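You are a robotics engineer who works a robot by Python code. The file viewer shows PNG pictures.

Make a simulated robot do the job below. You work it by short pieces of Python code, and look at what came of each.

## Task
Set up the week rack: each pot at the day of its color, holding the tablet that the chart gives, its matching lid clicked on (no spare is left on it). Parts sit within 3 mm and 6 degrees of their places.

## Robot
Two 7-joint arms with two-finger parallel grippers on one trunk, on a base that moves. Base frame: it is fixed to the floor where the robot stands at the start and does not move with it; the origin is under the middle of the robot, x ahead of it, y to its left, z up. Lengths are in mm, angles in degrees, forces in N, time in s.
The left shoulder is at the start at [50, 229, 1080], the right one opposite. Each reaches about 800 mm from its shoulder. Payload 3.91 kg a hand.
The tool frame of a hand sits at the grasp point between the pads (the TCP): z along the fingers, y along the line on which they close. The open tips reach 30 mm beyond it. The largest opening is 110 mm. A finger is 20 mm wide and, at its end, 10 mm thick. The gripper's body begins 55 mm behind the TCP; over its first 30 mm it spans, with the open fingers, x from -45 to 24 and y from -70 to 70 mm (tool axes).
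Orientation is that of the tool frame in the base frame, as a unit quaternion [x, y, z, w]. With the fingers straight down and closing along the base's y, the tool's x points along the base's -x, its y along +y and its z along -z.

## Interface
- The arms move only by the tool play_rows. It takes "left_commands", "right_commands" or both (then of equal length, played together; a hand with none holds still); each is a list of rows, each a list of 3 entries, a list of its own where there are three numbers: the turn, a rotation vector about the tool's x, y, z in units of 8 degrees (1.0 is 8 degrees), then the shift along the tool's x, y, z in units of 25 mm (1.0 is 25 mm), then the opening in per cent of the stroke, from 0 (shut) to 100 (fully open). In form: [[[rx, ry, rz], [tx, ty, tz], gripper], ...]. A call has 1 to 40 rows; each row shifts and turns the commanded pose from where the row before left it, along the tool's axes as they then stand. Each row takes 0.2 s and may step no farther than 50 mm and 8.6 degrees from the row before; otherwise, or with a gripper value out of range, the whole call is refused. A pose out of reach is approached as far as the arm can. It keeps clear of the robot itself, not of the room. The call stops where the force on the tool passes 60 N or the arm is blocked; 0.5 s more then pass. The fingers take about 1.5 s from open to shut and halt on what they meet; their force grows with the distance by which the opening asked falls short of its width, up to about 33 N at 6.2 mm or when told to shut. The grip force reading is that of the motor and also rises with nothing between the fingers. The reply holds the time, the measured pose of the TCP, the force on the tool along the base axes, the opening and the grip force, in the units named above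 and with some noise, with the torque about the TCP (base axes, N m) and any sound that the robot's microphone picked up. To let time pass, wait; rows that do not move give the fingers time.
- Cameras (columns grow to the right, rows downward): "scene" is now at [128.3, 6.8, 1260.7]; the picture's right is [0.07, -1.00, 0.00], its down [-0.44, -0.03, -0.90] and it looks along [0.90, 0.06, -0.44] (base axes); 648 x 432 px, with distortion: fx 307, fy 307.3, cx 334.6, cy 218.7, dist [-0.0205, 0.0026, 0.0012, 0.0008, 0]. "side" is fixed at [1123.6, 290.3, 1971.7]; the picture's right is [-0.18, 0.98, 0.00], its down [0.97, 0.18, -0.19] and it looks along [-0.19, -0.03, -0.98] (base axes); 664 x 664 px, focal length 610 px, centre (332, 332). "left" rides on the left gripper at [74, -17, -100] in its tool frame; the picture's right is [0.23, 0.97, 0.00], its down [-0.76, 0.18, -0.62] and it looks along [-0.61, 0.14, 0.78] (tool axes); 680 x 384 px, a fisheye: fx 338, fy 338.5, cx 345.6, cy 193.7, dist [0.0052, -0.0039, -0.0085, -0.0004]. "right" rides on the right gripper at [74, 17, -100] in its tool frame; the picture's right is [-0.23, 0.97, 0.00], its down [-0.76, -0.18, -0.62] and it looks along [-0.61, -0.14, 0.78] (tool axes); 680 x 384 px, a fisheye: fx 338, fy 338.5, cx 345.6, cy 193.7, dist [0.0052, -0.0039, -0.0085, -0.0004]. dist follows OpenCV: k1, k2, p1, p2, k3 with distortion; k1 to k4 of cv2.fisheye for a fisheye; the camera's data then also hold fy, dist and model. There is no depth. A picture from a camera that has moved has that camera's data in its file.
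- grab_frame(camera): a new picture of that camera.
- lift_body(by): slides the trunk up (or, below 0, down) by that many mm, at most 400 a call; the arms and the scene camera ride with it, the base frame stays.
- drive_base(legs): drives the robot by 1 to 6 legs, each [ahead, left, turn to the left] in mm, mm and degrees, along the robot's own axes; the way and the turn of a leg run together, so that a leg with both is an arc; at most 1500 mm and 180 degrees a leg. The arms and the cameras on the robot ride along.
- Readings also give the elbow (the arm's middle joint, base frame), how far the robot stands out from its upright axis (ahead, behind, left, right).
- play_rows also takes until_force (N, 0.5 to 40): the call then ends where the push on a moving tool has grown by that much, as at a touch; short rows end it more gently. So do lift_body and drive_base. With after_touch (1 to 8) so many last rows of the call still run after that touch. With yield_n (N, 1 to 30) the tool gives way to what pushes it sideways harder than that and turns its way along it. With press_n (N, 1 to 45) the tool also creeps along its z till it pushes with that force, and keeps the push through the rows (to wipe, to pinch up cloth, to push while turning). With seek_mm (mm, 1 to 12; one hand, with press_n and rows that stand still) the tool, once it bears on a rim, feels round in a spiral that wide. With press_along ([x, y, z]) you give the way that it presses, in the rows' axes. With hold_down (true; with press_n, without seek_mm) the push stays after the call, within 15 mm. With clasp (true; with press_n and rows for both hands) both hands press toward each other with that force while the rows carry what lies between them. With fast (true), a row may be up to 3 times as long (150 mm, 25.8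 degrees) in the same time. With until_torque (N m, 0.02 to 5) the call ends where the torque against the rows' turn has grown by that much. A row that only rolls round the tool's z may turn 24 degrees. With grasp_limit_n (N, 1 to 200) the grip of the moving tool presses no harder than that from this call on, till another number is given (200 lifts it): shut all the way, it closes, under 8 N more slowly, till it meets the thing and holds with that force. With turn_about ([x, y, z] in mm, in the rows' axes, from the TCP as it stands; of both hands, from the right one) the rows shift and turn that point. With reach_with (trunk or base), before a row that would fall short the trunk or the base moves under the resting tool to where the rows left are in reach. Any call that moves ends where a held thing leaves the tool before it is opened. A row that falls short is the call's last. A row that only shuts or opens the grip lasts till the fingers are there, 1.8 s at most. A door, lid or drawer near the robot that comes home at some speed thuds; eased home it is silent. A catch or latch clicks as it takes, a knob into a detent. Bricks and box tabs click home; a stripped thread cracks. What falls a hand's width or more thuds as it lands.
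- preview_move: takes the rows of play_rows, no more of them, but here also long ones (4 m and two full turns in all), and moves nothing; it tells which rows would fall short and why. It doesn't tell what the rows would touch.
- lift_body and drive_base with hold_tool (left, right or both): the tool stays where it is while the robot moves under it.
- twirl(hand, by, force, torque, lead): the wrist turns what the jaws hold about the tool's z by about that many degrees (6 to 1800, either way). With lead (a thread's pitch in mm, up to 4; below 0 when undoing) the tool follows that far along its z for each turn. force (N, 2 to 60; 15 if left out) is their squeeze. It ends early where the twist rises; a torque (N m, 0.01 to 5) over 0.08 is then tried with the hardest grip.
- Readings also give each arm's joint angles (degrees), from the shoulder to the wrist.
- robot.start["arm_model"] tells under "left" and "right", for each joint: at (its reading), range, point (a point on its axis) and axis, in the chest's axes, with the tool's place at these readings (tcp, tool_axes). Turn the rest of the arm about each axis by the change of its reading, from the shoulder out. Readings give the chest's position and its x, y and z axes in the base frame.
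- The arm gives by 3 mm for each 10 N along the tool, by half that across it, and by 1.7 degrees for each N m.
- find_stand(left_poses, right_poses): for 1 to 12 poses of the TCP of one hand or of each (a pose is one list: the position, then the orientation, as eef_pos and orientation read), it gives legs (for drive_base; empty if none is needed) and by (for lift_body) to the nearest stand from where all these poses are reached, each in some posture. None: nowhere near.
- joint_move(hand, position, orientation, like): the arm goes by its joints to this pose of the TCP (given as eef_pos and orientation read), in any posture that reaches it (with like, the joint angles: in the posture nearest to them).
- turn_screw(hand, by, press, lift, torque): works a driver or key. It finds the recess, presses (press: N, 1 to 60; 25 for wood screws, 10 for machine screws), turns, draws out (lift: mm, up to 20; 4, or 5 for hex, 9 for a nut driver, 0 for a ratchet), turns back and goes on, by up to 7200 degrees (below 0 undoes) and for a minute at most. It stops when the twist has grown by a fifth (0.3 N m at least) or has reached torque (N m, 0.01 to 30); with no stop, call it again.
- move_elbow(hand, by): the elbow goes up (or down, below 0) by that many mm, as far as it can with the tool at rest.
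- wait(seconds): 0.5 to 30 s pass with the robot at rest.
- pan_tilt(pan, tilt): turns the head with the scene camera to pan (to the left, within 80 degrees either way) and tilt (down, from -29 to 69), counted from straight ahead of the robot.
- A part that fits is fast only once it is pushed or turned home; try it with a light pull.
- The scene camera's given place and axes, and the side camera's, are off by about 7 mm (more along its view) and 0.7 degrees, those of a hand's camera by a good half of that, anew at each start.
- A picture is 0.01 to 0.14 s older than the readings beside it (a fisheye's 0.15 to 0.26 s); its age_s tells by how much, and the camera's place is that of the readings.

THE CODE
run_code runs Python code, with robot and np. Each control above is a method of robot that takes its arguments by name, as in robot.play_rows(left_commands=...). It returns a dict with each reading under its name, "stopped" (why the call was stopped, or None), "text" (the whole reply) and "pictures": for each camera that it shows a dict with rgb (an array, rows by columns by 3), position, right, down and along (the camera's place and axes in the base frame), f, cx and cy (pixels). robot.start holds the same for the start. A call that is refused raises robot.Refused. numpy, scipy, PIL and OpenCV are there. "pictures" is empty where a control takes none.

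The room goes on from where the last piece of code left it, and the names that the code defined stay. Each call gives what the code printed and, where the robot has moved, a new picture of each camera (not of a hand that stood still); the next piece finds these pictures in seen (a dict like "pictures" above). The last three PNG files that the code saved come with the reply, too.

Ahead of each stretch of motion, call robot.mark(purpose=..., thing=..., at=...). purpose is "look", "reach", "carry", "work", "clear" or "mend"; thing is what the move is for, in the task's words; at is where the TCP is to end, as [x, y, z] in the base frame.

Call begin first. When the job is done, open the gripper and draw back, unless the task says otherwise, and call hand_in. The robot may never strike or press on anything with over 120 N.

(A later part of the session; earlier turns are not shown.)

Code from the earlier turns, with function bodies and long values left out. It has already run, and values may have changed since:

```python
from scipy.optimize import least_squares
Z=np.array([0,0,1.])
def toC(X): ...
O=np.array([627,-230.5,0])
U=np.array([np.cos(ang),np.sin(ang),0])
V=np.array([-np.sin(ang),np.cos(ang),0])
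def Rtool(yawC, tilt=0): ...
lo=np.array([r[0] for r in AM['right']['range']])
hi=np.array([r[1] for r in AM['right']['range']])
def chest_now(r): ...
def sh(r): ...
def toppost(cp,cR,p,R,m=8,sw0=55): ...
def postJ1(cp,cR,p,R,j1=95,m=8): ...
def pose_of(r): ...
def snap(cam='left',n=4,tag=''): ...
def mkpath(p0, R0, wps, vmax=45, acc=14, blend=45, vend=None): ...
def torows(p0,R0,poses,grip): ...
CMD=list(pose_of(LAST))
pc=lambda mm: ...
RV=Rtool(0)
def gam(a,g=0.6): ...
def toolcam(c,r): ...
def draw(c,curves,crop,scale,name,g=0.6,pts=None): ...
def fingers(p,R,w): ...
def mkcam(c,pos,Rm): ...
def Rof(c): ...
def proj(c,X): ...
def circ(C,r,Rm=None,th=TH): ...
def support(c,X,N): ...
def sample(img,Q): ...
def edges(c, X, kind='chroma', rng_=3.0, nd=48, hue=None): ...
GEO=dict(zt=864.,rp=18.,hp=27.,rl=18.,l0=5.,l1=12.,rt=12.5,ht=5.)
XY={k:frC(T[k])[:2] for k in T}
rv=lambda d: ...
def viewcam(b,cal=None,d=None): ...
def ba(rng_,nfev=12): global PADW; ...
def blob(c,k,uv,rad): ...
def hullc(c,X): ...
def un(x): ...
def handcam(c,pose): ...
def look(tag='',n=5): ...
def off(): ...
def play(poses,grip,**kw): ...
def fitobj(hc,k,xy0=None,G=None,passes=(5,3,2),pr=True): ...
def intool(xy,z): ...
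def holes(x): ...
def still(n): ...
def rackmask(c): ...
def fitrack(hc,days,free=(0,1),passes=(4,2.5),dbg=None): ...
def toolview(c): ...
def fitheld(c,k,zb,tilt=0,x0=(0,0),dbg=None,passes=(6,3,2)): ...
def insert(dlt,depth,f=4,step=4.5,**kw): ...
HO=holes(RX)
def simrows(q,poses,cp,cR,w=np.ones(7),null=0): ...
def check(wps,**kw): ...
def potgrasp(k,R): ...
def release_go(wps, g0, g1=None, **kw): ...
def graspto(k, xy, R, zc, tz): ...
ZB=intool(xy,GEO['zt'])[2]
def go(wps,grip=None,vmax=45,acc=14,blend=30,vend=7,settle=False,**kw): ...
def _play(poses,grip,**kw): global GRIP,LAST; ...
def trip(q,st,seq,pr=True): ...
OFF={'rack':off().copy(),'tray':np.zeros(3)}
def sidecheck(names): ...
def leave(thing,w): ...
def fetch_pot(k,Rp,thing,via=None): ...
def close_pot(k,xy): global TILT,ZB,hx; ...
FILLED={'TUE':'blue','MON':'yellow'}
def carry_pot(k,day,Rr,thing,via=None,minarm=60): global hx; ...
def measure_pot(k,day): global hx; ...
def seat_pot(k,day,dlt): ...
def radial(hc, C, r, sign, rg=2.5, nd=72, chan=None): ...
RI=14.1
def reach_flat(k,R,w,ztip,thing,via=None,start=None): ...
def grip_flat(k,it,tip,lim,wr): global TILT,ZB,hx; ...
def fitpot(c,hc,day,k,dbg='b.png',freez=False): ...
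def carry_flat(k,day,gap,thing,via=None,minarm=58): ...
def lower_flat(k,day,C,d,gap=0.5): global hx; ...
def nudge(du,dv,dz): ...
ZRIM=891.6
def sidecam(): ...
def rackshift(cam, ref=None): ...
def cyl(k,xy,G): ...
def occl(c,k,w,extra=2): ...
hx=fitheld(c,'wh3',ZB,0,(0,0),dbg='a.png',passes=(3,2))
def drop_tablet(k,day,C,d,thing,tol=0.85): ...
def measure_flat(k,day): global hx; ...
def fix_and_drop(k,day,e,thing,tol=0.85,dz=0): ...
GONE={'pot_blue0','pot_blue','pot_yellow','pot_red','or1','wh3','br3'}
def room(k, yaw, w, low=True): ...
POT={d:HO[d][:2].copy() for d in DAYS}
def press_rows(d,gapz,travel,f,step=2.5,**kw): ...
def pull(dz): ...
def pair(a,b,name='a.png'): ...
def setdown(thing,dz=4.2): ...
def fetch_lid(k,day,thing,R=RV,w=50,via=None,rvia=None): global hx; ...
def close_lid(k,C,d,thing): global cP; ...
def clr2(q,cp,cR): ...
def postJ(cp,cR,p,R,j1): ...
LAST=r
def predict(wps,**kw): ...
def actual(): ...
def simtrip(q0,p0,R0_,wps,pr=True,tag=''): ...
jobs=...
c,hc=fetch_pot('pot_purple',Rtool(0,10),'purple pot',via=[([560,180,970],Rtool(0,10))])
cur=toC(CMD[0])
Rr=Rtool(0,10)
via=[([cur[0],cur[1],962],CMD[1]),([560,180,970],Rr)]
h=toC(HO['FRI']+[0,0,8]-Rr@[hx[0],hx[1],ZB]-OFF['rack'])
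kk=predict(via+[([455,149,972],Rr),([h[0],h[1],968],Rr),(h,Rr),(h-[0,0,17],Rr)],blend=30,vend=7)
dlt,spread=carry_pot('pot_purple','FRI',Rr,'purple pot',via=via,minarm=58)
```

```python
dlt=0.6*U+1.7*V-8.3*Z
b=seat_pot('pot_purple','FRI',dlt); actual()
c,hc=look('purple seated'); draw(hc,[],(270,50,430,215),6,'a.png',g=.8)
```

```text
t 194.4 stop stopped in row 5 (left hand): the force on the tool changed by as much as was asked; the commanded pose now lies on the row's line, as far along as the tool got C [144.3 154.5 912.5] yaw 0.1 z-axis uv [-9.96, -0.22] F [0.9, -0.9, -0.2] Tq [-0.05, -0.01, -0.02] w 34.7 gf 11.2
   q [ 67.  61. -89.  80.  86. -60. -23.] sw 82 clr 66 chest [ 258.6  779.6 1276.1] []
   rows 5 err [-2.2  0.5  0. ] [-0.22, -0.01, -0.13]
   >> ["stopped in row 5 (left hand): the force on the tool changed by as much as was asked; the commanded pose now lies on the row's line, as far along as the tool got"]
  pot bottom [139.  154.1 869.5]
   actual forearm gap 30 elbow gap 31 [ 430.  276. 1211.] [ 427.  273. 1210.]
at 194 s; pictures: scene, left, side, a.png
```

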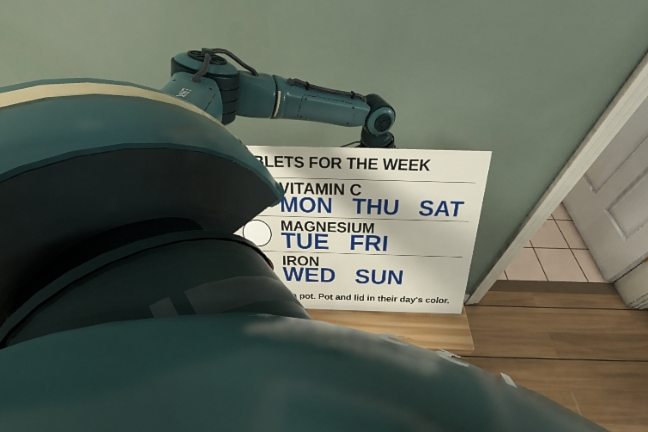

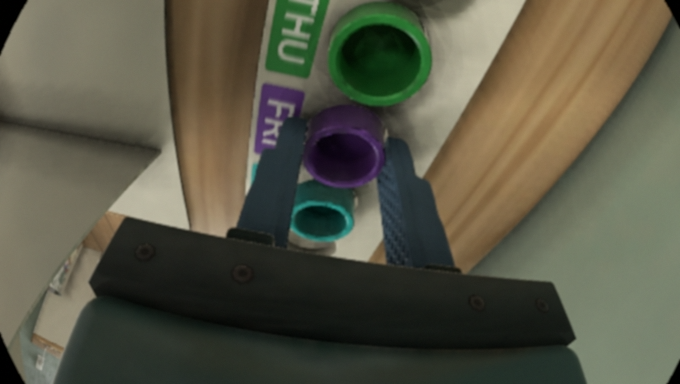

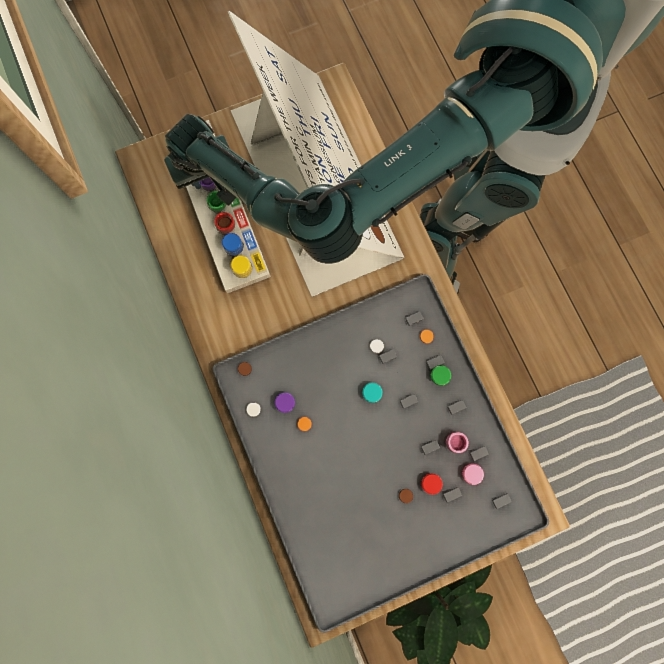

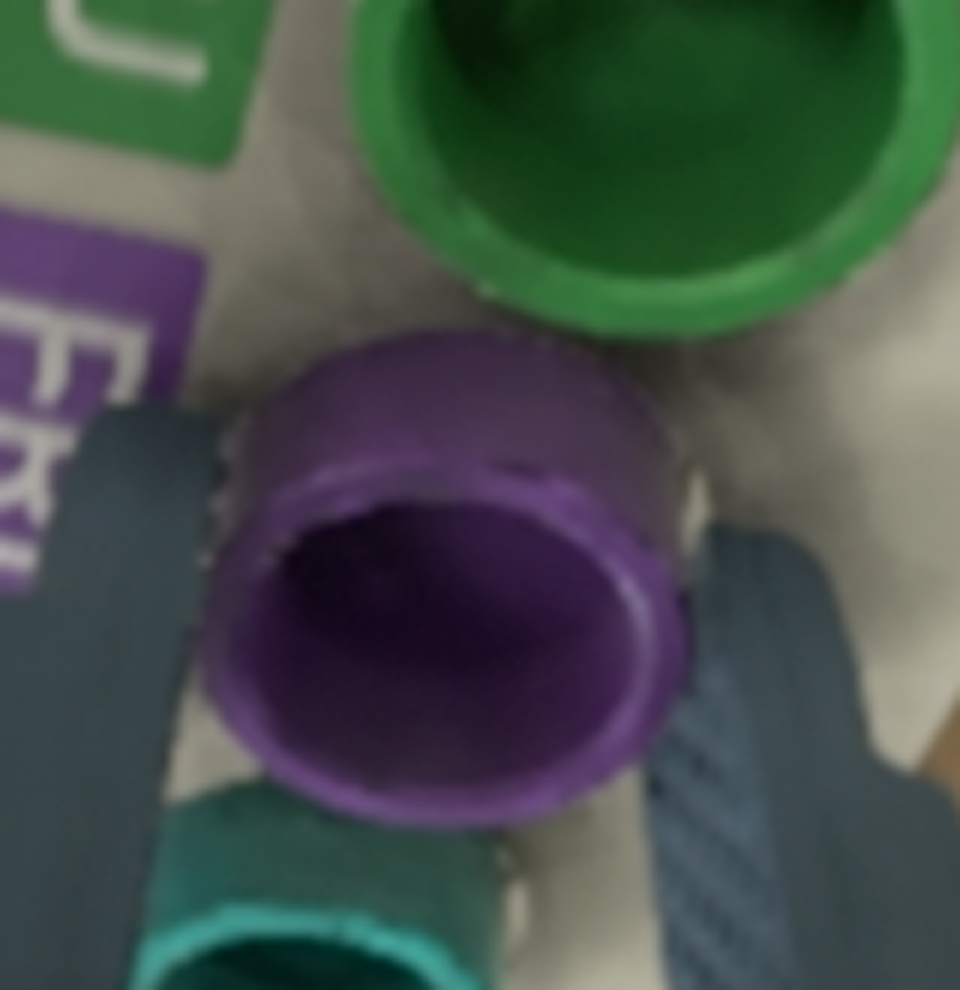

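```python
r=leave('purple pot',47); GONE.add('pot_purple'); print(FILLED)
c,hc=look('purple left'); draw(hc,[],(270,50,430,215),6,'b.png',g=.8)
cp,cR=chest_now(LAST); k='pot_pink'; day='SUN'
for yaw,tl in ((0,10),(0,16),(0,4),(-20,10),(20,10),(40,10),(60,10),(90,10),(0,20)):
    Rp=Rtool(yaw,tl); Rr=Rtool(0,tl); g=toC(np.r_[XY[k],GEO['zt']+GEO['hp']-3.9]-Rp@[0,0,26]); cur=toC(CMD[0]); via=[([540,180,968],Rr)]
    s=simtrip(LAST['left_joint angles'],CMD[0],CMD[1],[([cur[0],cur[1],966],CMD[1]),([455,150,970],CMD[1])]+via+[([g[0],g[1],955],Rp),(g,Rp)],tag='%d %d %s out'%(yaw,tl,room(k,yaw,54,False)))
    h=toC(HO[day]-[0,0,8.5]-Rr@[2,0,43.5])
    s=simtrip(*s,[([g[0],g[1],958],Rp)]+via+[([455,150,970],Rr),([h[0],h[1],966],Rr),(h,Rr)],tag='     back')
```

```text
t 194.9 stop None C [145.5 154.7 913.3] yaw 0.1 z-axis uv [-10.04, -0.07] F [0.6, 0.3, 0.3] Tq [0.0, 0.01, -0.02] w 46.3 gf 0.0
   q [ 67.  61. -89.  80.  86. -60. -23.] sw 82 clr 67 chest [ 258.7  779.6 1276.1] []
   rows 1 err [-1.   0.7  0.8] [-0.07, -0.09, -0.14]
   >> ['left_mean force: [0.17, -0.1, 0.22]']
{'TUE': 'blue', 'MON': 'yellow', 'WED': 'red', 'SAT': 'teal', 'THU': 'green', 'FRI': 'purple'}
0 10 lid_red:33 out rows 22 q [  87.  141. -131.   70.  120.  -57. -126.] marg 4(j2) fore 36 elb 36 hand 31 wall 73 err 0.1
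     back rows 24 q [ 68.  45. -86.  64.  85. -64. -23.] marg 4(j2) fore 18 elb 12 hand 27 wall 73 err 0.0
0 16 lid_red:33 out rows 22 q [  91.  140. -132.   62.  126.  -64. -133.] marg 6(j2) fore 36 elb 36 hand 31 wall 73 err 0.1
     back rows 24 q [ 68.  49. -89.  68.  89. -56. -24.] marg 6(j2) fore 21 elb 17 hand 26 wall 73 err 0.1
0 4 lid_red:33 out rows 22 q [  83.  141. -131.   77.  114.  -50. -118.] marg 4(j2) fore 36 elb 36 hand 31 wall 73 err 0.1
     back rows 24 q [ 68.  40. -83.  59.  81. -71. -22.] marg 4(j2) fore 13 elb 7 hand 28 wall 73 err 0.0
-20 10 lid_pink:29 out rows 22 q [  88.  139. -130.   69.  117.  -60. -143.] marg 6(j2) fore 36 elb 36 hand 31 wall 73 err 0.1
     back rows 24 q [ 68.  45. -86.  64.  85. -64. -23.] marg 6(j2) fore 18 elb 12 hand 27 wall 73 err 0.0
20 10 lid_red:29 out rows 22 q [  86.  143. -131.   73.  123.  -52. -108.] marg 3(j2) fore 36 elb 36 hand 31 wall 73 err 0.1
     back rows 24 q [ 68.  45. -85.  64.  84. -64. -23.] marg 3(j2) fore 17 elb 12 hand 27 wall 73 err 0.0
40 10 lid_pink:20 out rows 22 q [  83.  144. -132.   76.  124.  -47.  -88.] marg 1(j2) fore 36 elb 36 hand 31 wall 73 err 0.1
     back rows 24 q [ 68.  45. -86.  64.  85. -64. -23.] marg 1(j2) fore 18 elb 12 hand 27 wall 73 err 0.0
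60 10 lid_pink:9 out rows 23 q [  80.  144. -134.   80.  126.  -40.  -68.] marg 1(j2) fore 36 elb 36 hand 31 wall 73 err 0.1
     back rows 25 q [ 68.  45. -86.  64.  85. -64. -23.] marg 1(j2) fore 18 elb 12 hand 27 wall 72 err 0.0
90 10 lid_pink:6 out rows 27 q [  73.  141. -137.   85.  129.  -28.  -36.] marg 4(j2) fore 36 elb 36 hand 31 wall 73 err 0.1
     back rows 29 q [ 68.  45. -86.  64.  85. -64. -22.] marg 3(j2) fore 19 elb 13 hand 27 wall 73 err 0.0
0 20 lid_red:33 out rows 22 q [  94.  138. -133.   57.  129.  -69. -137.] marg 7(j2) fore 36 elb 36 hand 31 wall 73 err 0.1
     back rows 24 q [ 69.  51. -91.  71.  92. -50. -25.] marg 7(j2) fore 23 elb 21 hand 26 wall 73 err 0.1
at 195 s; pictures: scene, left, side, b.png
```

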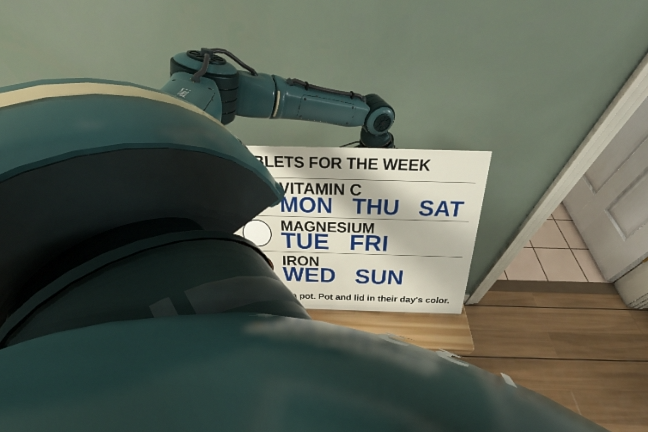

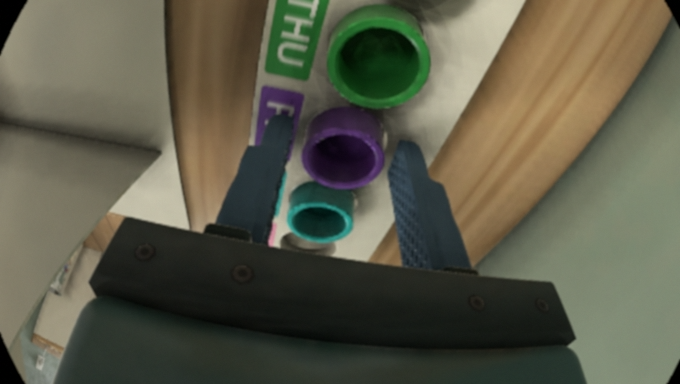

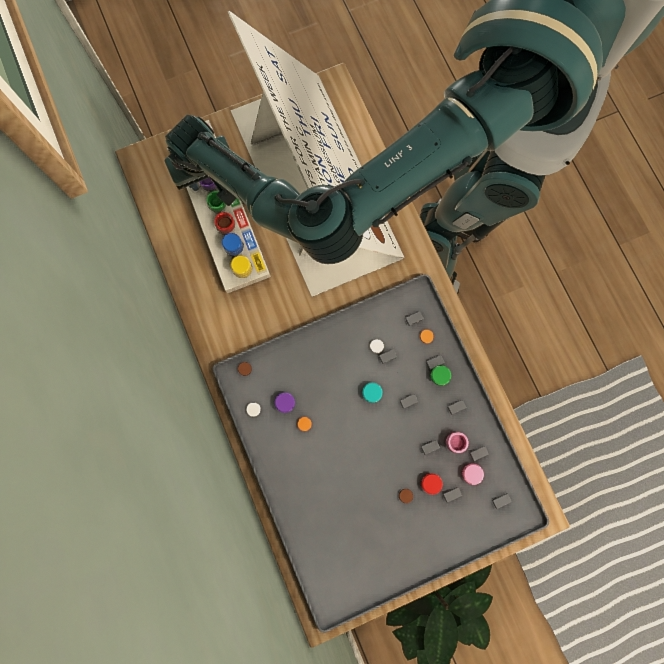

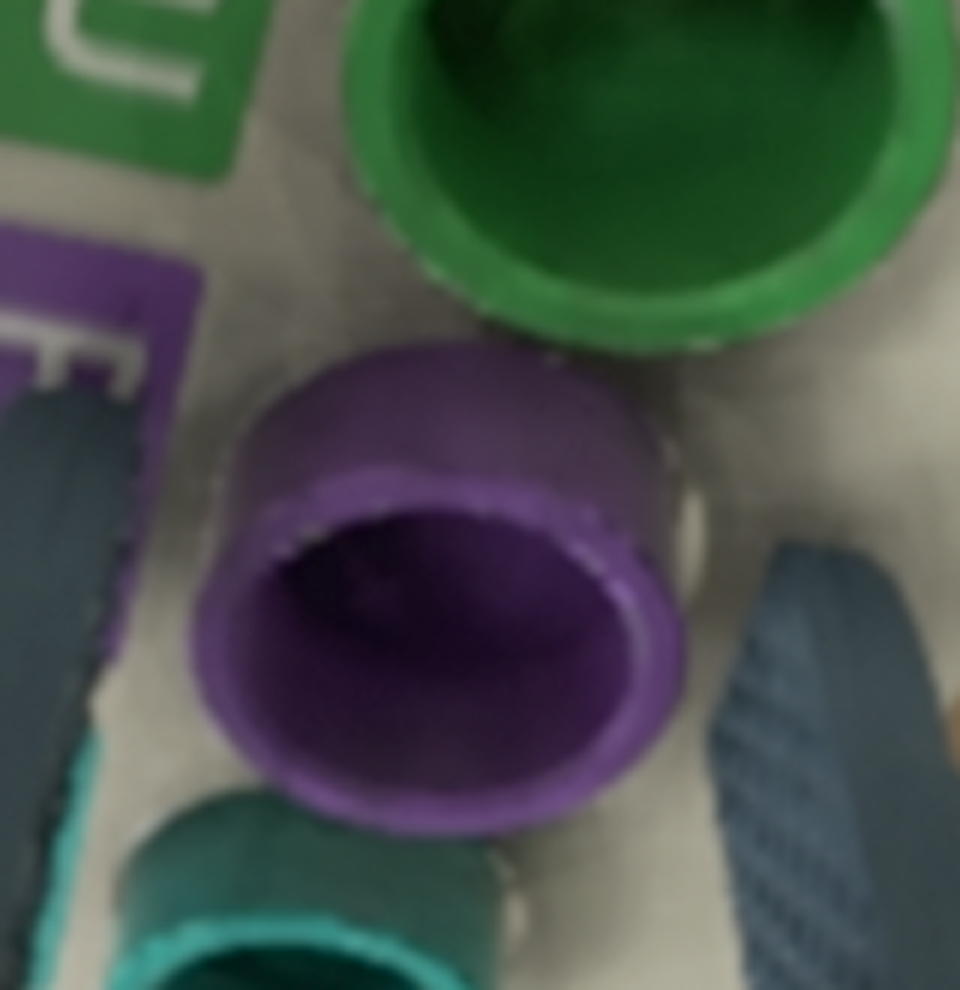

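```python
def seq(order,j1,pr=True):
    q=postJ(cp,cR,CMD[0],CMD[1],j1); s=(q,CMD[0],CMD[1]); print('start',np.round(q))
    for k,day,Rp,Rr in order:
        g=toC([*XY[k],0]); g[2]=897
        if k[:3]=='pot': g=toC(np.r_[XY[k],GEO['zt']+GEO['hp']-3.9]-Rp@[0,0,26])
        cur=toC(s[1]); via=[([min(g[0],540),185,968],RV)] if g[1]>250 else []
        s=simtrip(*s,[([cur[0],cur[1],966],s[2]),([455,150,970],RV)]+via+[([g[0],g[1],955],Rp),(g,Rp)],tag='%-10s out'%k)
        h=toC(HO[day]); h[2]=912 if k[:3]=='pot' else 921
        if k[:3]=='pot': h=toC(HO[day]-[0,0,8.5]-Rr@[2,0,43.5])
        s=simtrip(*s,[([g[0],g[1],958],Rp)]+via+[([455,150,970],Rr),([h[0],h[1],966],Rr),(h,Rr)],tag='     %s back'%day)
J={j[0]:j for j in jobs}; J['pot_pink']=('pot_pink','SUN',Rtool(0,16),Rtool(0,16))
order=[J[k] for k in ['pot_pink','lid_red','or2','wh1','or3','br2','lid_green','lid_purple','lid_teal','lid_pink']]
for j1 in (76,82): seq(order,j1)
print(lo,hi)
```

```text
start [  76.   61. -103.   79.   92.  -55.  -24.]
pot_pink   out rows 22 q [  99.  145. -123.   63.  111.  -71. -129.] marg 1(j2) fore 48 elb 56 hand 31 wall 73 err 0.1
     SUN back rows 24 q [  79.   48. -107.   68.   99.  -49.  -24.] marg 1(j2) fore 39 elb 44 hand 26 wall 73 err 0.0
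lid_red    out rows 25 q [ 103.  133. -126.   53.   99.  -63.  -61.] marg 11(j2) fore 46 elb 52 hand 29 wall 73 err 0.0
     WED back rows 21 q [  83.   69. -111.   85.   90.  -62.  -25.] marg 11(j2) fore 51 elb 70 hand 33 wall 71 err 0.0
or2        out rows 15 q [  97.  104. -137.   61.  111.  -55.  -91.] marg 10(j3) fore 57 elb 76 hand 38 wall 60 err 0.0
     THU back rows 16 q [  82.   62. -110.   81.   91.  -63.  -22.] marg 16(j3) fore 52 elb 64 hand 34 wall 60 err 0.1
wh1        out rows 17 q [  87.  132. -128.  113.   74.  -52.  -46.] marg 12(j2) fore 58 elb 70 hand 32 wall 72 err 0.0
     FRI back rows 18 q [  82.   54. -109.   75.   92.  -64.  -21.] marg 12(j2) fore 51 elb 59 hand 33 wall 72 err 0.1
or3        out rows 20 q [  82.  147. -133.  123.   66.  -47.  -58.] marg 0(j2) fore 58 elb 65 hand 33 wall 72 err 0.1
     SAT back rows 21 q [  80.   46. -106.   67.   93.  -66.  -20.] marg 0(j2) fore 46 elb 50 hand 31 wall 72 err 0.1
br2        out rows 23 q [ 112.  123. -133.   38.  102.  -66. -125.] marg 14(j3) fore 53 elb 57 hand 32 wall 73 err 0.1
     SUN back rows 24 q [  79.   37. -103.   57.   94.  -68.  -22.] marg 18(j3) fore 37 elb 40 hand 29 wall 73 err 0.1
lid_green  out rows 23 q [  79.  147. -131.  109.   82.  -42.  -79.] marg 0(j2) fore 45 elb 47 hand 31 wall 73 err 0.1
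     THU back rows 20 q [  76.   63. -101.   81.   87.  -66.  -22.] marg 0(j2) fore 46 elb 52 hand 34 wall 72 err 0.1
lid_purple out rows 15 q [  79.   98. -124.   64.  116.  -51.  -84.] marg 23(j3) fore 52 elb 58 hand 37 wall 43 err 0.0
     FRI back rows 16 q [  76.   55. -100.   75.   88.  -67.  -21.] marg 26(j3) fore 44 elb 46 hand 33 wall 43 err 0.0
lid_teal   out rows 18 q [  82.  127. -126.   94.   93.  -48.  -76.] marg 17(j2) fore 51 elb 53 hand 32 wall 72 err 0.0
     SAT back rows 19 q [ 76.  47. -98.  67.  88. -69. -20.] marg 16(j2) fore 40 elb 39 hand 31 wall 72 err 0.1
lid_pink   out rows 24 q [  97.  143. -126.   62.  101.  -59. -159.] marg 2(j2) fore 47 elb 46 hand 33 wall 73 err 0.1
     SUN back rows 25 q [ 75.  38. -96.  57.  89. -71. -22.] marg 2(j2) fore 31 elb 30 hand 29 wall 72 err 0.1
start [  82.   60. -112.   79.   96.  -52.  -24.]
pot_pink   out rows 22 q [ 103.  146. -119.   62.  104.  -75. -127.] marg 0(j2) fore 54 elb 68 hand 31 wall 73 err 0.1
     SUN back rows 24 q [  84.   47. -117.   68.  106.  -45.  -26.] marg 0(j2) fore 46 elb 59 hand 26 wall 73 err 0.1
lid_red    out rows 25 q [ 110.  136. -120.   53.   88.  -69.  -60.] marg 8(j2) fore 53 elb 67 hand 29 wall 73 err 0.1
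     WED back rows 21 q [  92.   67. -125.   85.   94.  -58.  -25.] marg 8(j2) fore 58 elb 85 hand 33 wall 71 err 0.0
or2        out rows 15 q [ 112.  109. -140.   61.   98.  -62.  -89.] marg 7(j3) fore 60 elb 90 hand 38 wall 60 err 0.1
     THU back rows 16 q [  91.   60. -123.   81.   96.  -58.  -22.] marg 13(j3) fore 60 elb 83 hand 34 wall 60 err 0.1
wh1        out rows 17 q [  99.  139. -129.  113.   69.  -63.  -50.] marg 6(j2) fore 60 elb 89 hand 32 wall 72 err 0.0
     FRI back rows 18 q [  90.   52. -122.   75.   99.  -59.  -21.] marg 6(j2) fore 59 elb 80 hand 33 wall 72 err 0.1
or3        out rows 20 q [  82.  147. -133.  123.   66.  -47.  -58.] marg 0(j2) fore 59 elb 86 hand 33 wall 72 err 0.1
     SAT back rows 21 q [  80.   46. -106.   67.   93.  -66.  -20.] marg 0(j2) fore 46 elb 50 hand 31 wall 72 err 0.1
br2        out rows 23 q [ 112.  123. -133.   38.  102.  -66. -125.] marg 14(j3) fore 53 elb 57 hand 32 wall 73 err 0.1
     SUN back rows 24 q [  79.   37. -103.   57.   94.  -68.  -22.] marg 18(j3) fore 37 elb 40 hand 29 wall 73 err 0.1
lid_green  out rows 23 q [  79.  147. -131.  109.   82.  -42.  -79.] marg 0(j2) fore 45 elb 47 hand 31 wall 73 err 0.1
     THU back rows 20 q [  76.   63. -101.   81.   87.  -66.  -22.] marg 0(j2) fore 46 elb 52 hand 34 wall 72 err 0.1
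lid_purple out rows 15 q [  79.   98. -124.   64.  116.  -51.  -84.] marg 23(j3) fore 52 elb 58 hand 37 wall 43 err 0.0
     FRI back rows 16 q [  76.   55. -100.   75.   88.  -67.  -21.] marg 26(j3) fore 44 elb 46 hand 33 wall 43 err 0.0
lid_teal   out rows 18 q [  82.  127. -126.   94.   93.  -48.  -76.] marg 17(j2) fore 51 elb 53 hand 32 wall 72 err 0.0
     SAT back rows 19 q [ 76.  47. -98.  67.  88. -69. -20.] marg 16(j2) fore 40 elb 39 hand 31 wall 72 err 0.1
lid_pink   out rows 24 q [  97.  143. -126.   62.  101.  -59. -159.] marg 2(j2) fore 47 elb 46 hand 33 wall 73 err 0.1
     SUN back rows 25 q [ 75.  38. -96.  57.  89. -71. -22.] marg 2(j2) fore 31 elb 30 hand 29 wall 72 err 0.1
[ -66.  -23. -147.    2. -164. -115. -172.] [170. 147. 147. 144. 164. 115. 172.]
at 195 s; pictures: none, as the robot has not moved
```

```python
OFF['tray']=np.zeros(3)
c,hc=fetch_pot('pot_pink',Rtool(0,16),'pink pot',via=[([540,180,968],Rtool(0,12))])
cur=toC(CMD[0]); Rr=Rtool(0,16)
via=[([cur[0],cur[1],962],CMD[1]),([540,180,970],Rr)]
h=toC(HO['SUN']+[0,0,8]-Rr@[hx[0],hx[1],ZB]-OFF['rack'])
kk=predict(via+[([455,149,972],Rr),([h[0],h[1],968],Rr)],blend=30,vend=7)
kk=predict(via+[([455,149,972],Rr),([h[0],h[1],968],Rr),(h,Rr)],blend=30,vend=7)
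kk=predict(via+[([455,149,972],Rr),([h[0],h[1],968],Rr),(h,Rr),(h-[0,0,17],Rr)],blend=30,vend=7)
```

```text
plan rows 22 end q [  92.  140. -131.   62.  124.  -65. -132.] margin 5(j2) arm clr min 72 end 327 hand-chart 31 wall 73 err 0.1
t 199.9 stop None C [787.  374.  906.1] yaw -0.0 z-axis uv [-15.89, -0.04] F [0.7, -0.3, 0.2] Tq [-0.02, -0.01, 0.02] w 53.8 gf 0.2
   q [  92.  141. -131.   63.  123.  -65. -132.] sw 56 clr 328 chest [ 259.   778.4 1278.1] []
   rows 23 err [-0.7 -0.2  0.1] [-0.04, -0.11, 0.02]
  fit pot_pink [780.  372.4] moved [-0.6 -1.8] n 46 rms 0.30 dr 0.04 st 10
  in tool [ 0.2  1.6 26.1]
t 201.5 stop None C [787.  374.  906.1] yaw 0.0 z-axis uv [-15.73, 0.14] F [0.6, 0.0, 0.4] Tq [0.01, -0.01, -0.02] w 34.3 gf 13.0
   q [  92.  141. -131.   63.  123.  -65. -132.] sw 56 clr 328 chest [ 258.9  778.4 1278.1] []
   rows 1 err [-0.8 -0.1  0.1] [0.14, 0.07, -0.01]
   >> ['left_mean force: [-0.03, -0.04, -0.03]']
  fit pot_pink [779.5 373.7] moved [-1.1 -0.5] n 48 rms 0.44 dr 0.40 st 11
  held pot_pink [4.59, 0.43] dr 0.49 rms 0.24 n 42 st 10
  ZB 43.3 tilt 15.9
  plan rows 23 end q [ 76.  52. -91.  75.  90. -60. -20.] margin 5(j2) arm clr min 91 end 91 hand-chart 33 wall 72 err 0.1
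   forearm gap min 55 end 55 | elbow gap min 51 end 51 | elbow end [ 377.  267. 1227.]
  plan rows 24 end q [ 72.  50. -92.  71.  90. -56. -22.] margin 5(j2) arm clr min 71 end 71 hand-chart 27 wall 72 err 0.0
   forearm gap min 35 end 35 | elbow gap min 33 end 33 | elbow end [ 369.  270. 1211.]
  plan rows 24 end q [ 70.  49. -92.  69.  90. -54. -23.] margin 5(j2) arm clr min 62 end 62 hand-chart 24 wall 72 err 0.1
   forearm gap min 26 end 26 | elbow gap min 25 end 25 | elbow end [ 364.  272. 1203.]
at 202 s; pictures: scene, left, side, a.png
```

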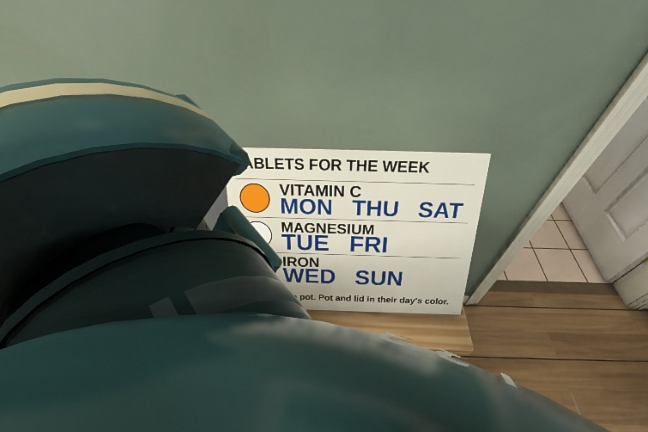

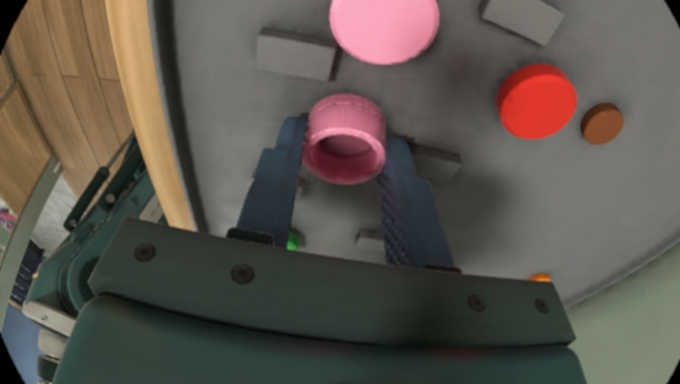

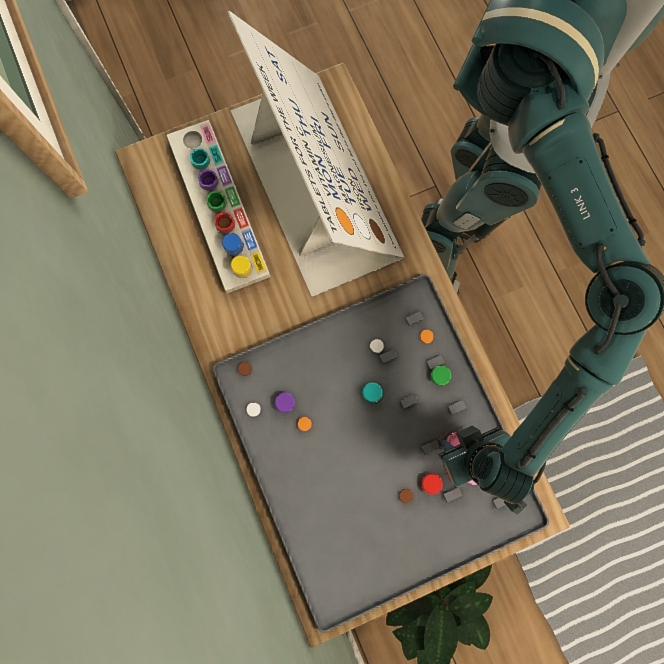

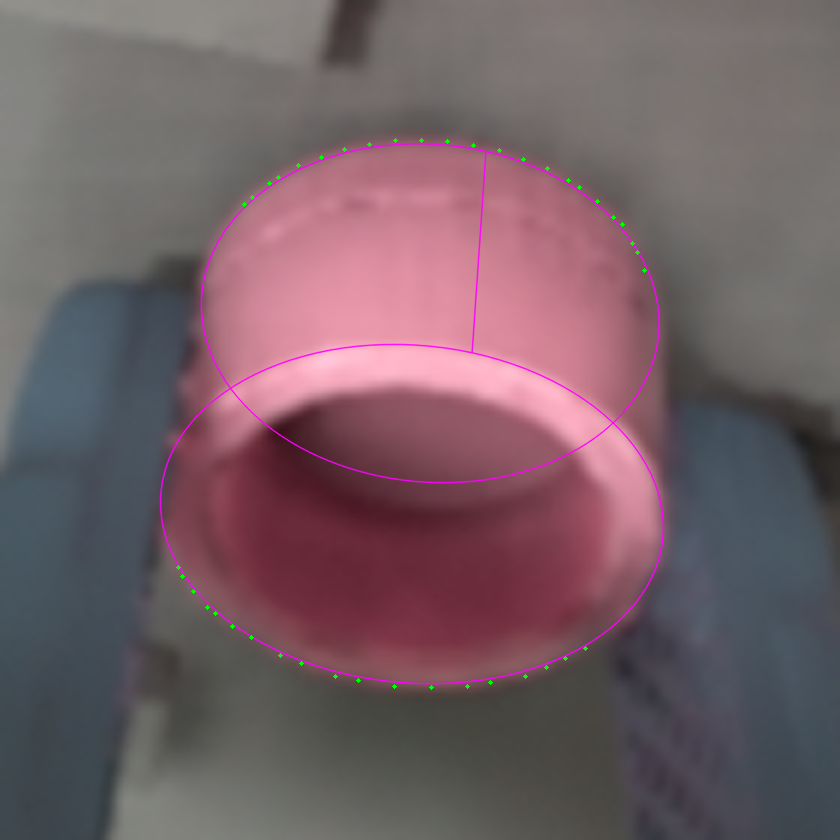

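```python
dlt,spread=carry_pot('pot_pink','SUN',Rr,'pink pot',via=via,minarm=58); actual(); print(spread)
```

```text
plan rows 24 end q [ 70.  49. -92.  69.  90. -54. -23.] margin 5(j2) arm clr min 62 end 62 hand-chart 24 wall 72 err 0.1
t 206.9 stop None C [ 53.1 158.8 931.7] yaw -0.0 z-axis uv [-16.0, -0.01] F [-0.1, -0.7, -0.4] Tq [-0.01, -0.01, -0.02] w 34.5 gf 12.5
   q [ 71.  50. -90.  71.  90. -57. -22.] sw 85 clr 71 chest [ 259.2  777.7 1277.8] []
   rows 26 err [-2.   0.   1.7] [-0.01, -0.21, 0.01]
  held pot_pink [4.57, 0.43] dr 0.66 rms 0.25 n 40 st 6
  rack [326.39, 146.3, -2.15, 47.05, 878.0, 18.8] rms 0.99 [('SUN', 31)]
  rack [326.39, 146.3, -2.15, 47.05, 878.0, 18.8] rms 0.99 [('SUN', 31)]
  rack [329.55, 146.47, -2.15, 47.05, 882.84, 18.8] rms 0.78 [('SUN', 29)]
  hole-pot [[-1.15, -1.47, -10.88], [-1.15, -1.47, -10.88], [2.0, -1.3, -6.04]]
   actual forearm gap 35 elbow gap 31 [ 367.  270. 1209.] [ 370.  268. 1210.]
2.528452435405029
at 207 s; pictures: scene, left, side, a.png
```

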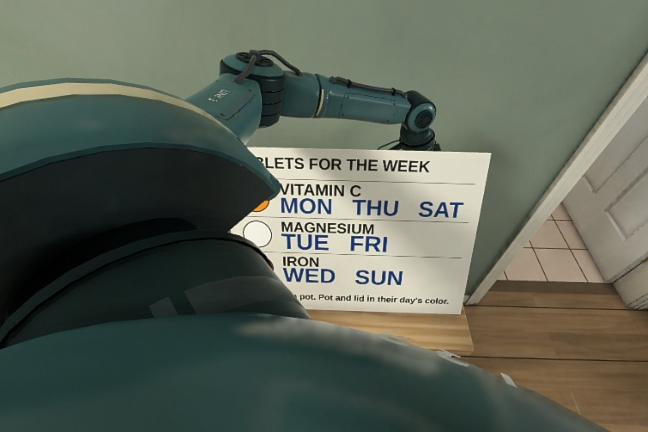

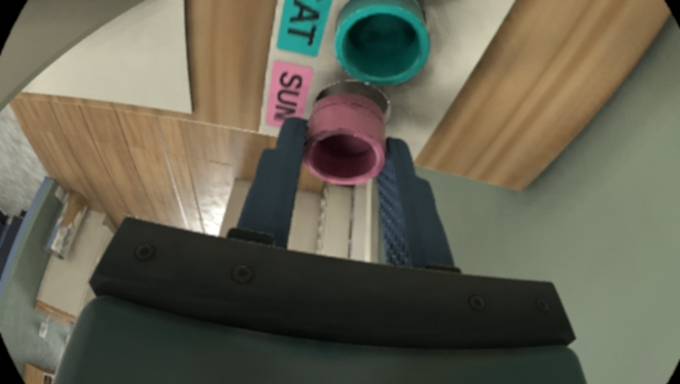

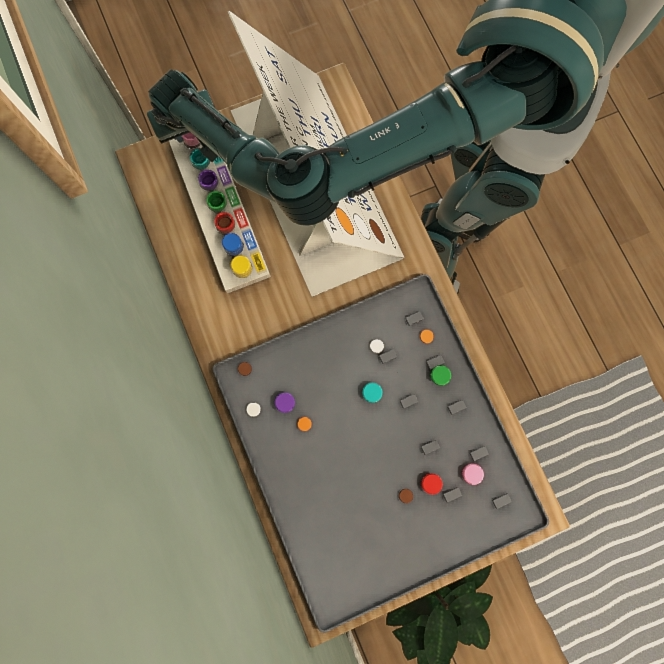

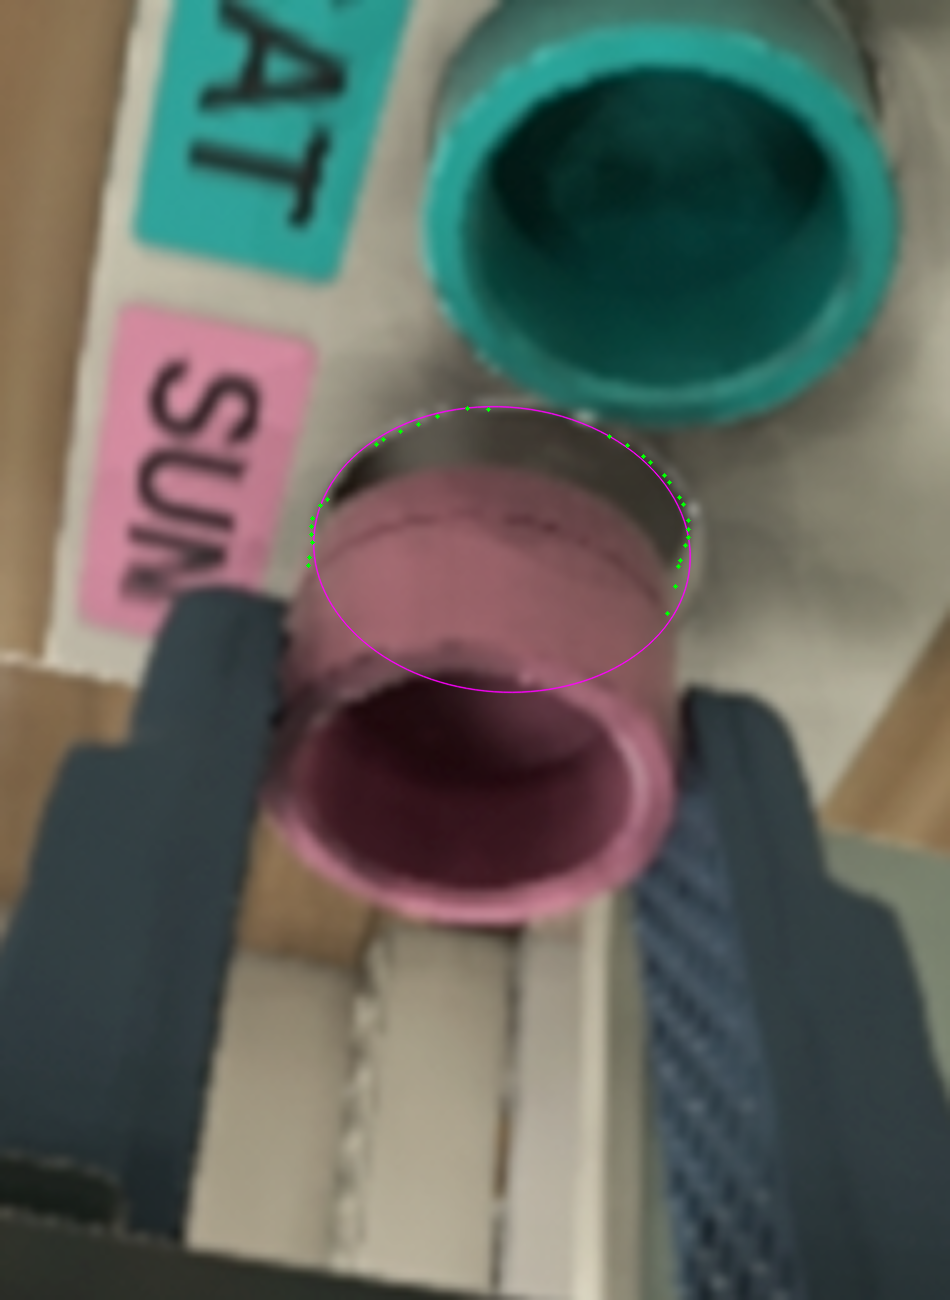

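```python
def fitrim(hc,day,freez=True,dbg='b.png',M=None,box=(300,0,450,120)):
    C=np.r_[HO[day][:2],ZRIM]
    th=np.linspace(0,2*np.pi,72,endpoint=False); q=proj(hc,circ(C,16,th=th)); col=np.median(sample(hc['rgb'],q),0)
    bg=np.array([1,.97,.86]); bg/=np.linalg.norm(bg); ch=col-bg*(col@bg); ch/=np.linalg.norm(ch)
    for rg in(6,3,2):
        _,N,Q,st=radial(hc,C,RI,1,rg); m=(st>2)&(Q[:,1]>2); m&=st>.25*np.percentile(st[m],80)
        _,N2,Q2,st2=radial(hc,C,17.95,-1,rg,chan=ch); m2=(N2[:,1]>-.3)&(st2>3)&(Q2[:,1]>2)
        def f(x,parts=False):
            x=np.r_[x[:2],x[2] if freez else ZRIM]
            r=[support(hc,circ(x,RI),N[m])[1]-(N*Q).sum(1)[m],(support(hc,circ(x,17.95),N2[m2])[1]-(N2*Q2).sum(1)[m2])]
            return r if parts else np.concatenate(r)
        s=least_squares(f,C,loss='soft_l1',f_scale=.3); C=np.r_[s.x[:2],s.x[2] if freez else ZRIM]
    print('  rim',day,np.round(toC(C),2).tolist(),'vs hole',toC(C)[:2]-toC(HO[day])[:2],[(len(a),round(float(a.mean()),2),round(float(a.std()),2)) for a in f(s.x,True) if len(a)])
    if dbg: draw(hc,[circ(C,RI),circ(C,17.95)],box,6,dbg,g=.75,pts=np.r_[Q[m],Q2[m2]])
    return C
c,hc=look('over SUN b')
p,R=pose_of(LAST); b=p+R@[hx[0],hx[1],ZB]
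for fz in (False,True):
    C=fitrim(hc,'SAT',fz); print('   hole-pot',toC(C+(HO['SUN']-HO['SAT'])-[0,0,ZRIM-878]-b+O))
```

```text
  rim SAT [91.34, 154.91, 891.6] vs hole [-1.2  0.4] [(60, -0.59, 0.59), (43, -0.45, 0.28)]
   hole-pot [ -1.1  -1.7 -10.9]
  rim SAT [92.75, 155.5, 893.81] vs hole [0.2 1. ] [(65, -0.12, 0.46), (43, 0.08, 0.4)]
   hole-pot [ 0.3 -1.1 -8.7]
at 207 s; pictures: b.png
```

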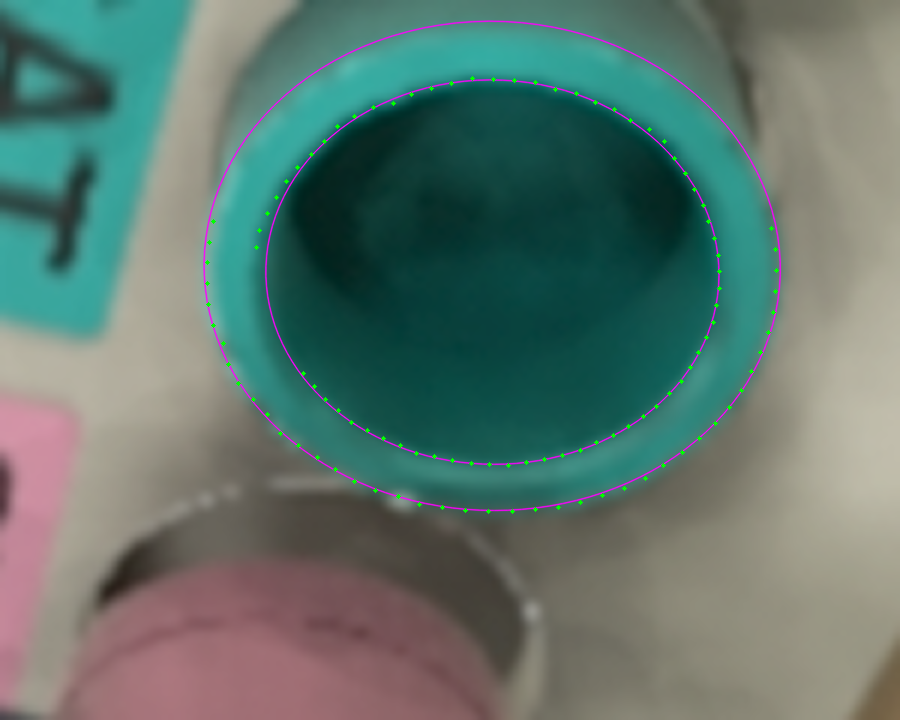

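```python
dlt=-0.2*U-1.15*V-9.3*Z
b=seat_pot('pot_pink','SUN',dlt); actual()
c,hc=look('pink seated'); draw(hc,[],(270,50,430,215),6,'a.png',g=.8)
```

```text
t 208.6 stop stopped in row 5 (left hand): the force on the tool changed by as much as was asked; the commanded pose now lies on the row's line, as far along as the tool got C [ 53.2 156.4 913.8] yaw -0.0 z-axis uv [-16.0, -0.01] F [-0.8, -0.4, 0.7] Tq [-0.01, 0.01, 0.01] w 34.5 gf 12.4
   q [ 69.  49. -90.  68.  89. -56. -23.] sw 84 clr 62 chest [ 259.2  777.8 1277.7] []
   rows 5 err [-1.7 -1.2  0. ] [-0.01, -0.21, 0.01]
   >> ["stopped in row 5 (left hand): the force on the tool changed by as much as was asked; the commanded pose now lies on the row's line, as far along as the tool got"]
  pot bottom [ 45.5 155.9 871. ]
   actual forearm gap 26 elbow gap 22 [ 363.  272. 1200.] [ 363.  275. 1202.]
at 209 s; pictures: scene, left, side, a.png
```

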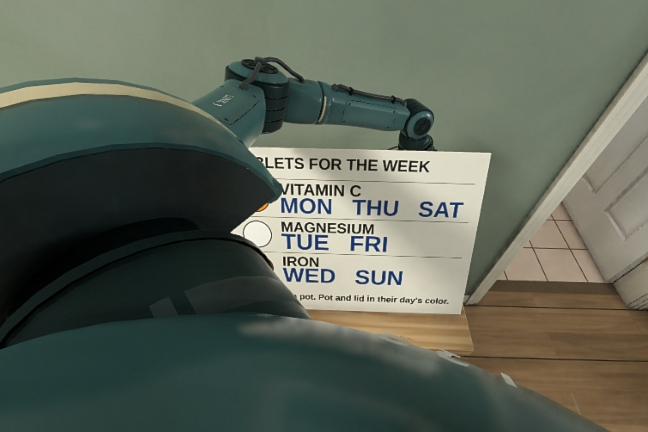

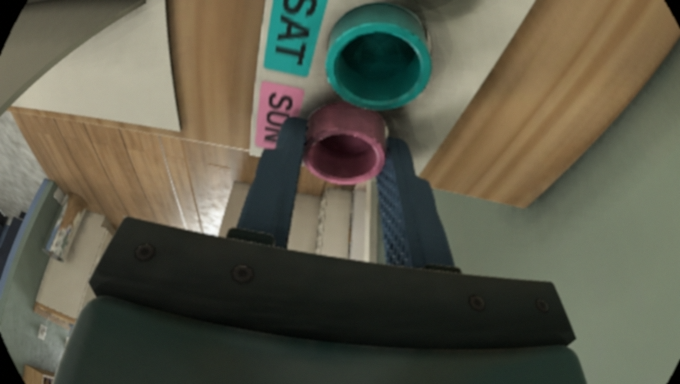

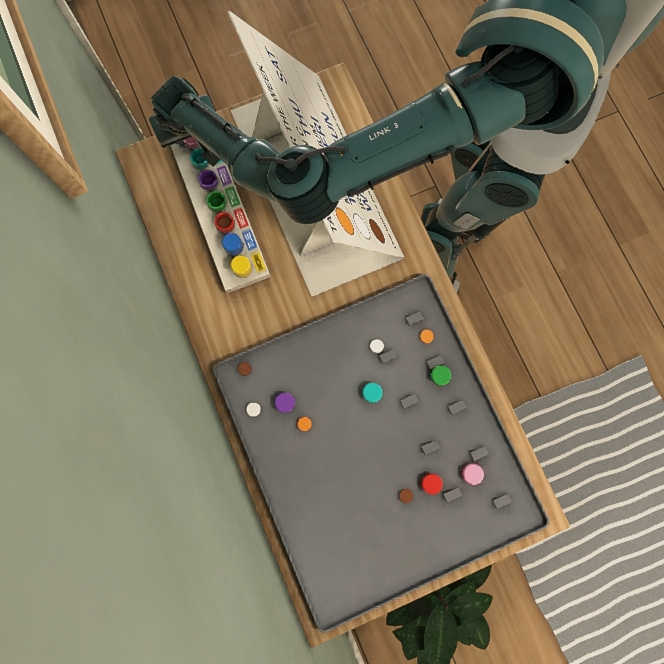

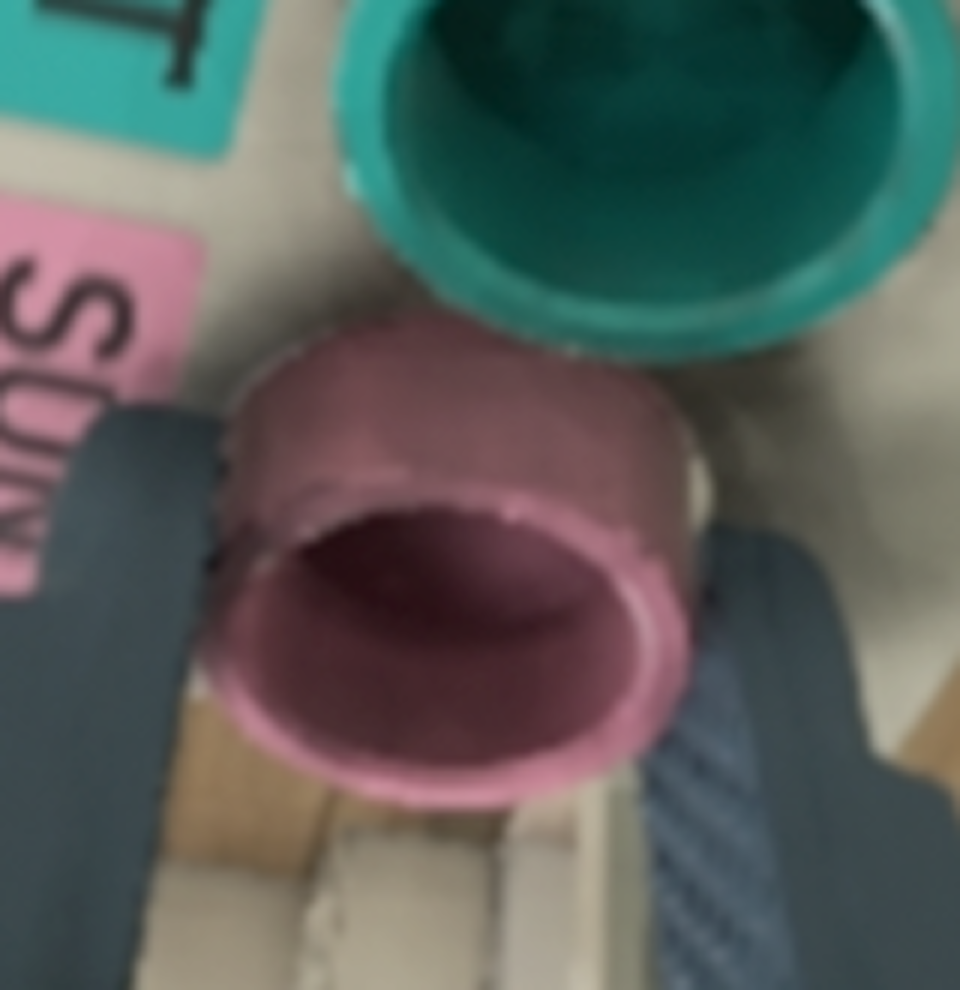

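```python
r=leave('pink pot',50); GONE.add('pot_pink'); print(FILLED)
p0=pose_of(LAST)[0]
r=robot.move_elbow(hand='left',by=36); LAST=r; sh(r); print(r['stopped'],toC(pose_of(r)[0])-toC(p0)); actual()
c,hc=look('pink left'); draw(hc,[],(270,50,430,215),6,'b.png',g=.8)
print(POT)
```

```text
t 209.4 stop None C [ 53.3 156.4 913.7] yaw -0.0 z-axis uv [-15.79, -0.08] F [-0.8, -0.1, -0.5] Tq [0.02, 0.0, -0.01] w 50.3 gf 0.0
   q [ 69.  49. -90.  68.  89. -56. -23.] sw 84 clr 62 chest [ 259.2  777.7 1277.8] []
   rows 1 err [-1.7 -1.2 -0.1] [-0.08, 0.0, 0.02]
   >> ['left_mean force: [-0.14, 0.15, 0.02]']
{'TUE': 'blue', 'MON': 'yellow', 'WED': 'red', 'SAT': 'teal', 'THU': 'green', 'FRI': 'purple', 'SUN': 'pink'}
t 210.5 stop None C [ 53.  156.5 913.9] yaw -0.0 z-axis uv [-15.86, 0.07] F [0.7, 0.4, 0.3] Tq [-0.04, 0.01, 0.03] w 50.3 gf 0.0
   q [  80.   48. -109.   69.  100.  -48.  -24.] sw 71 clr 78 chest [ 259.   778.3 1274.2] []
None [-0.2  0.   0.2]
   actual forearm gap 42 elbow gap 48 [ 352.  266. 1231.] [ 353.  267. 1232.]
{'MON': array([818.7,  72.5]), 'TUE': array([778.6,  47.9]), 'WED': array([738.5,  23.2]), 'THU': array([698.4,  -1.4]), 'FRI': array([658.3, -26. ]), 'SAT': array([618.2, -50.6]), 'SUN': array([578.1, -75.2])}
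at 210 s; pictures: scene, left, side, b.png
```

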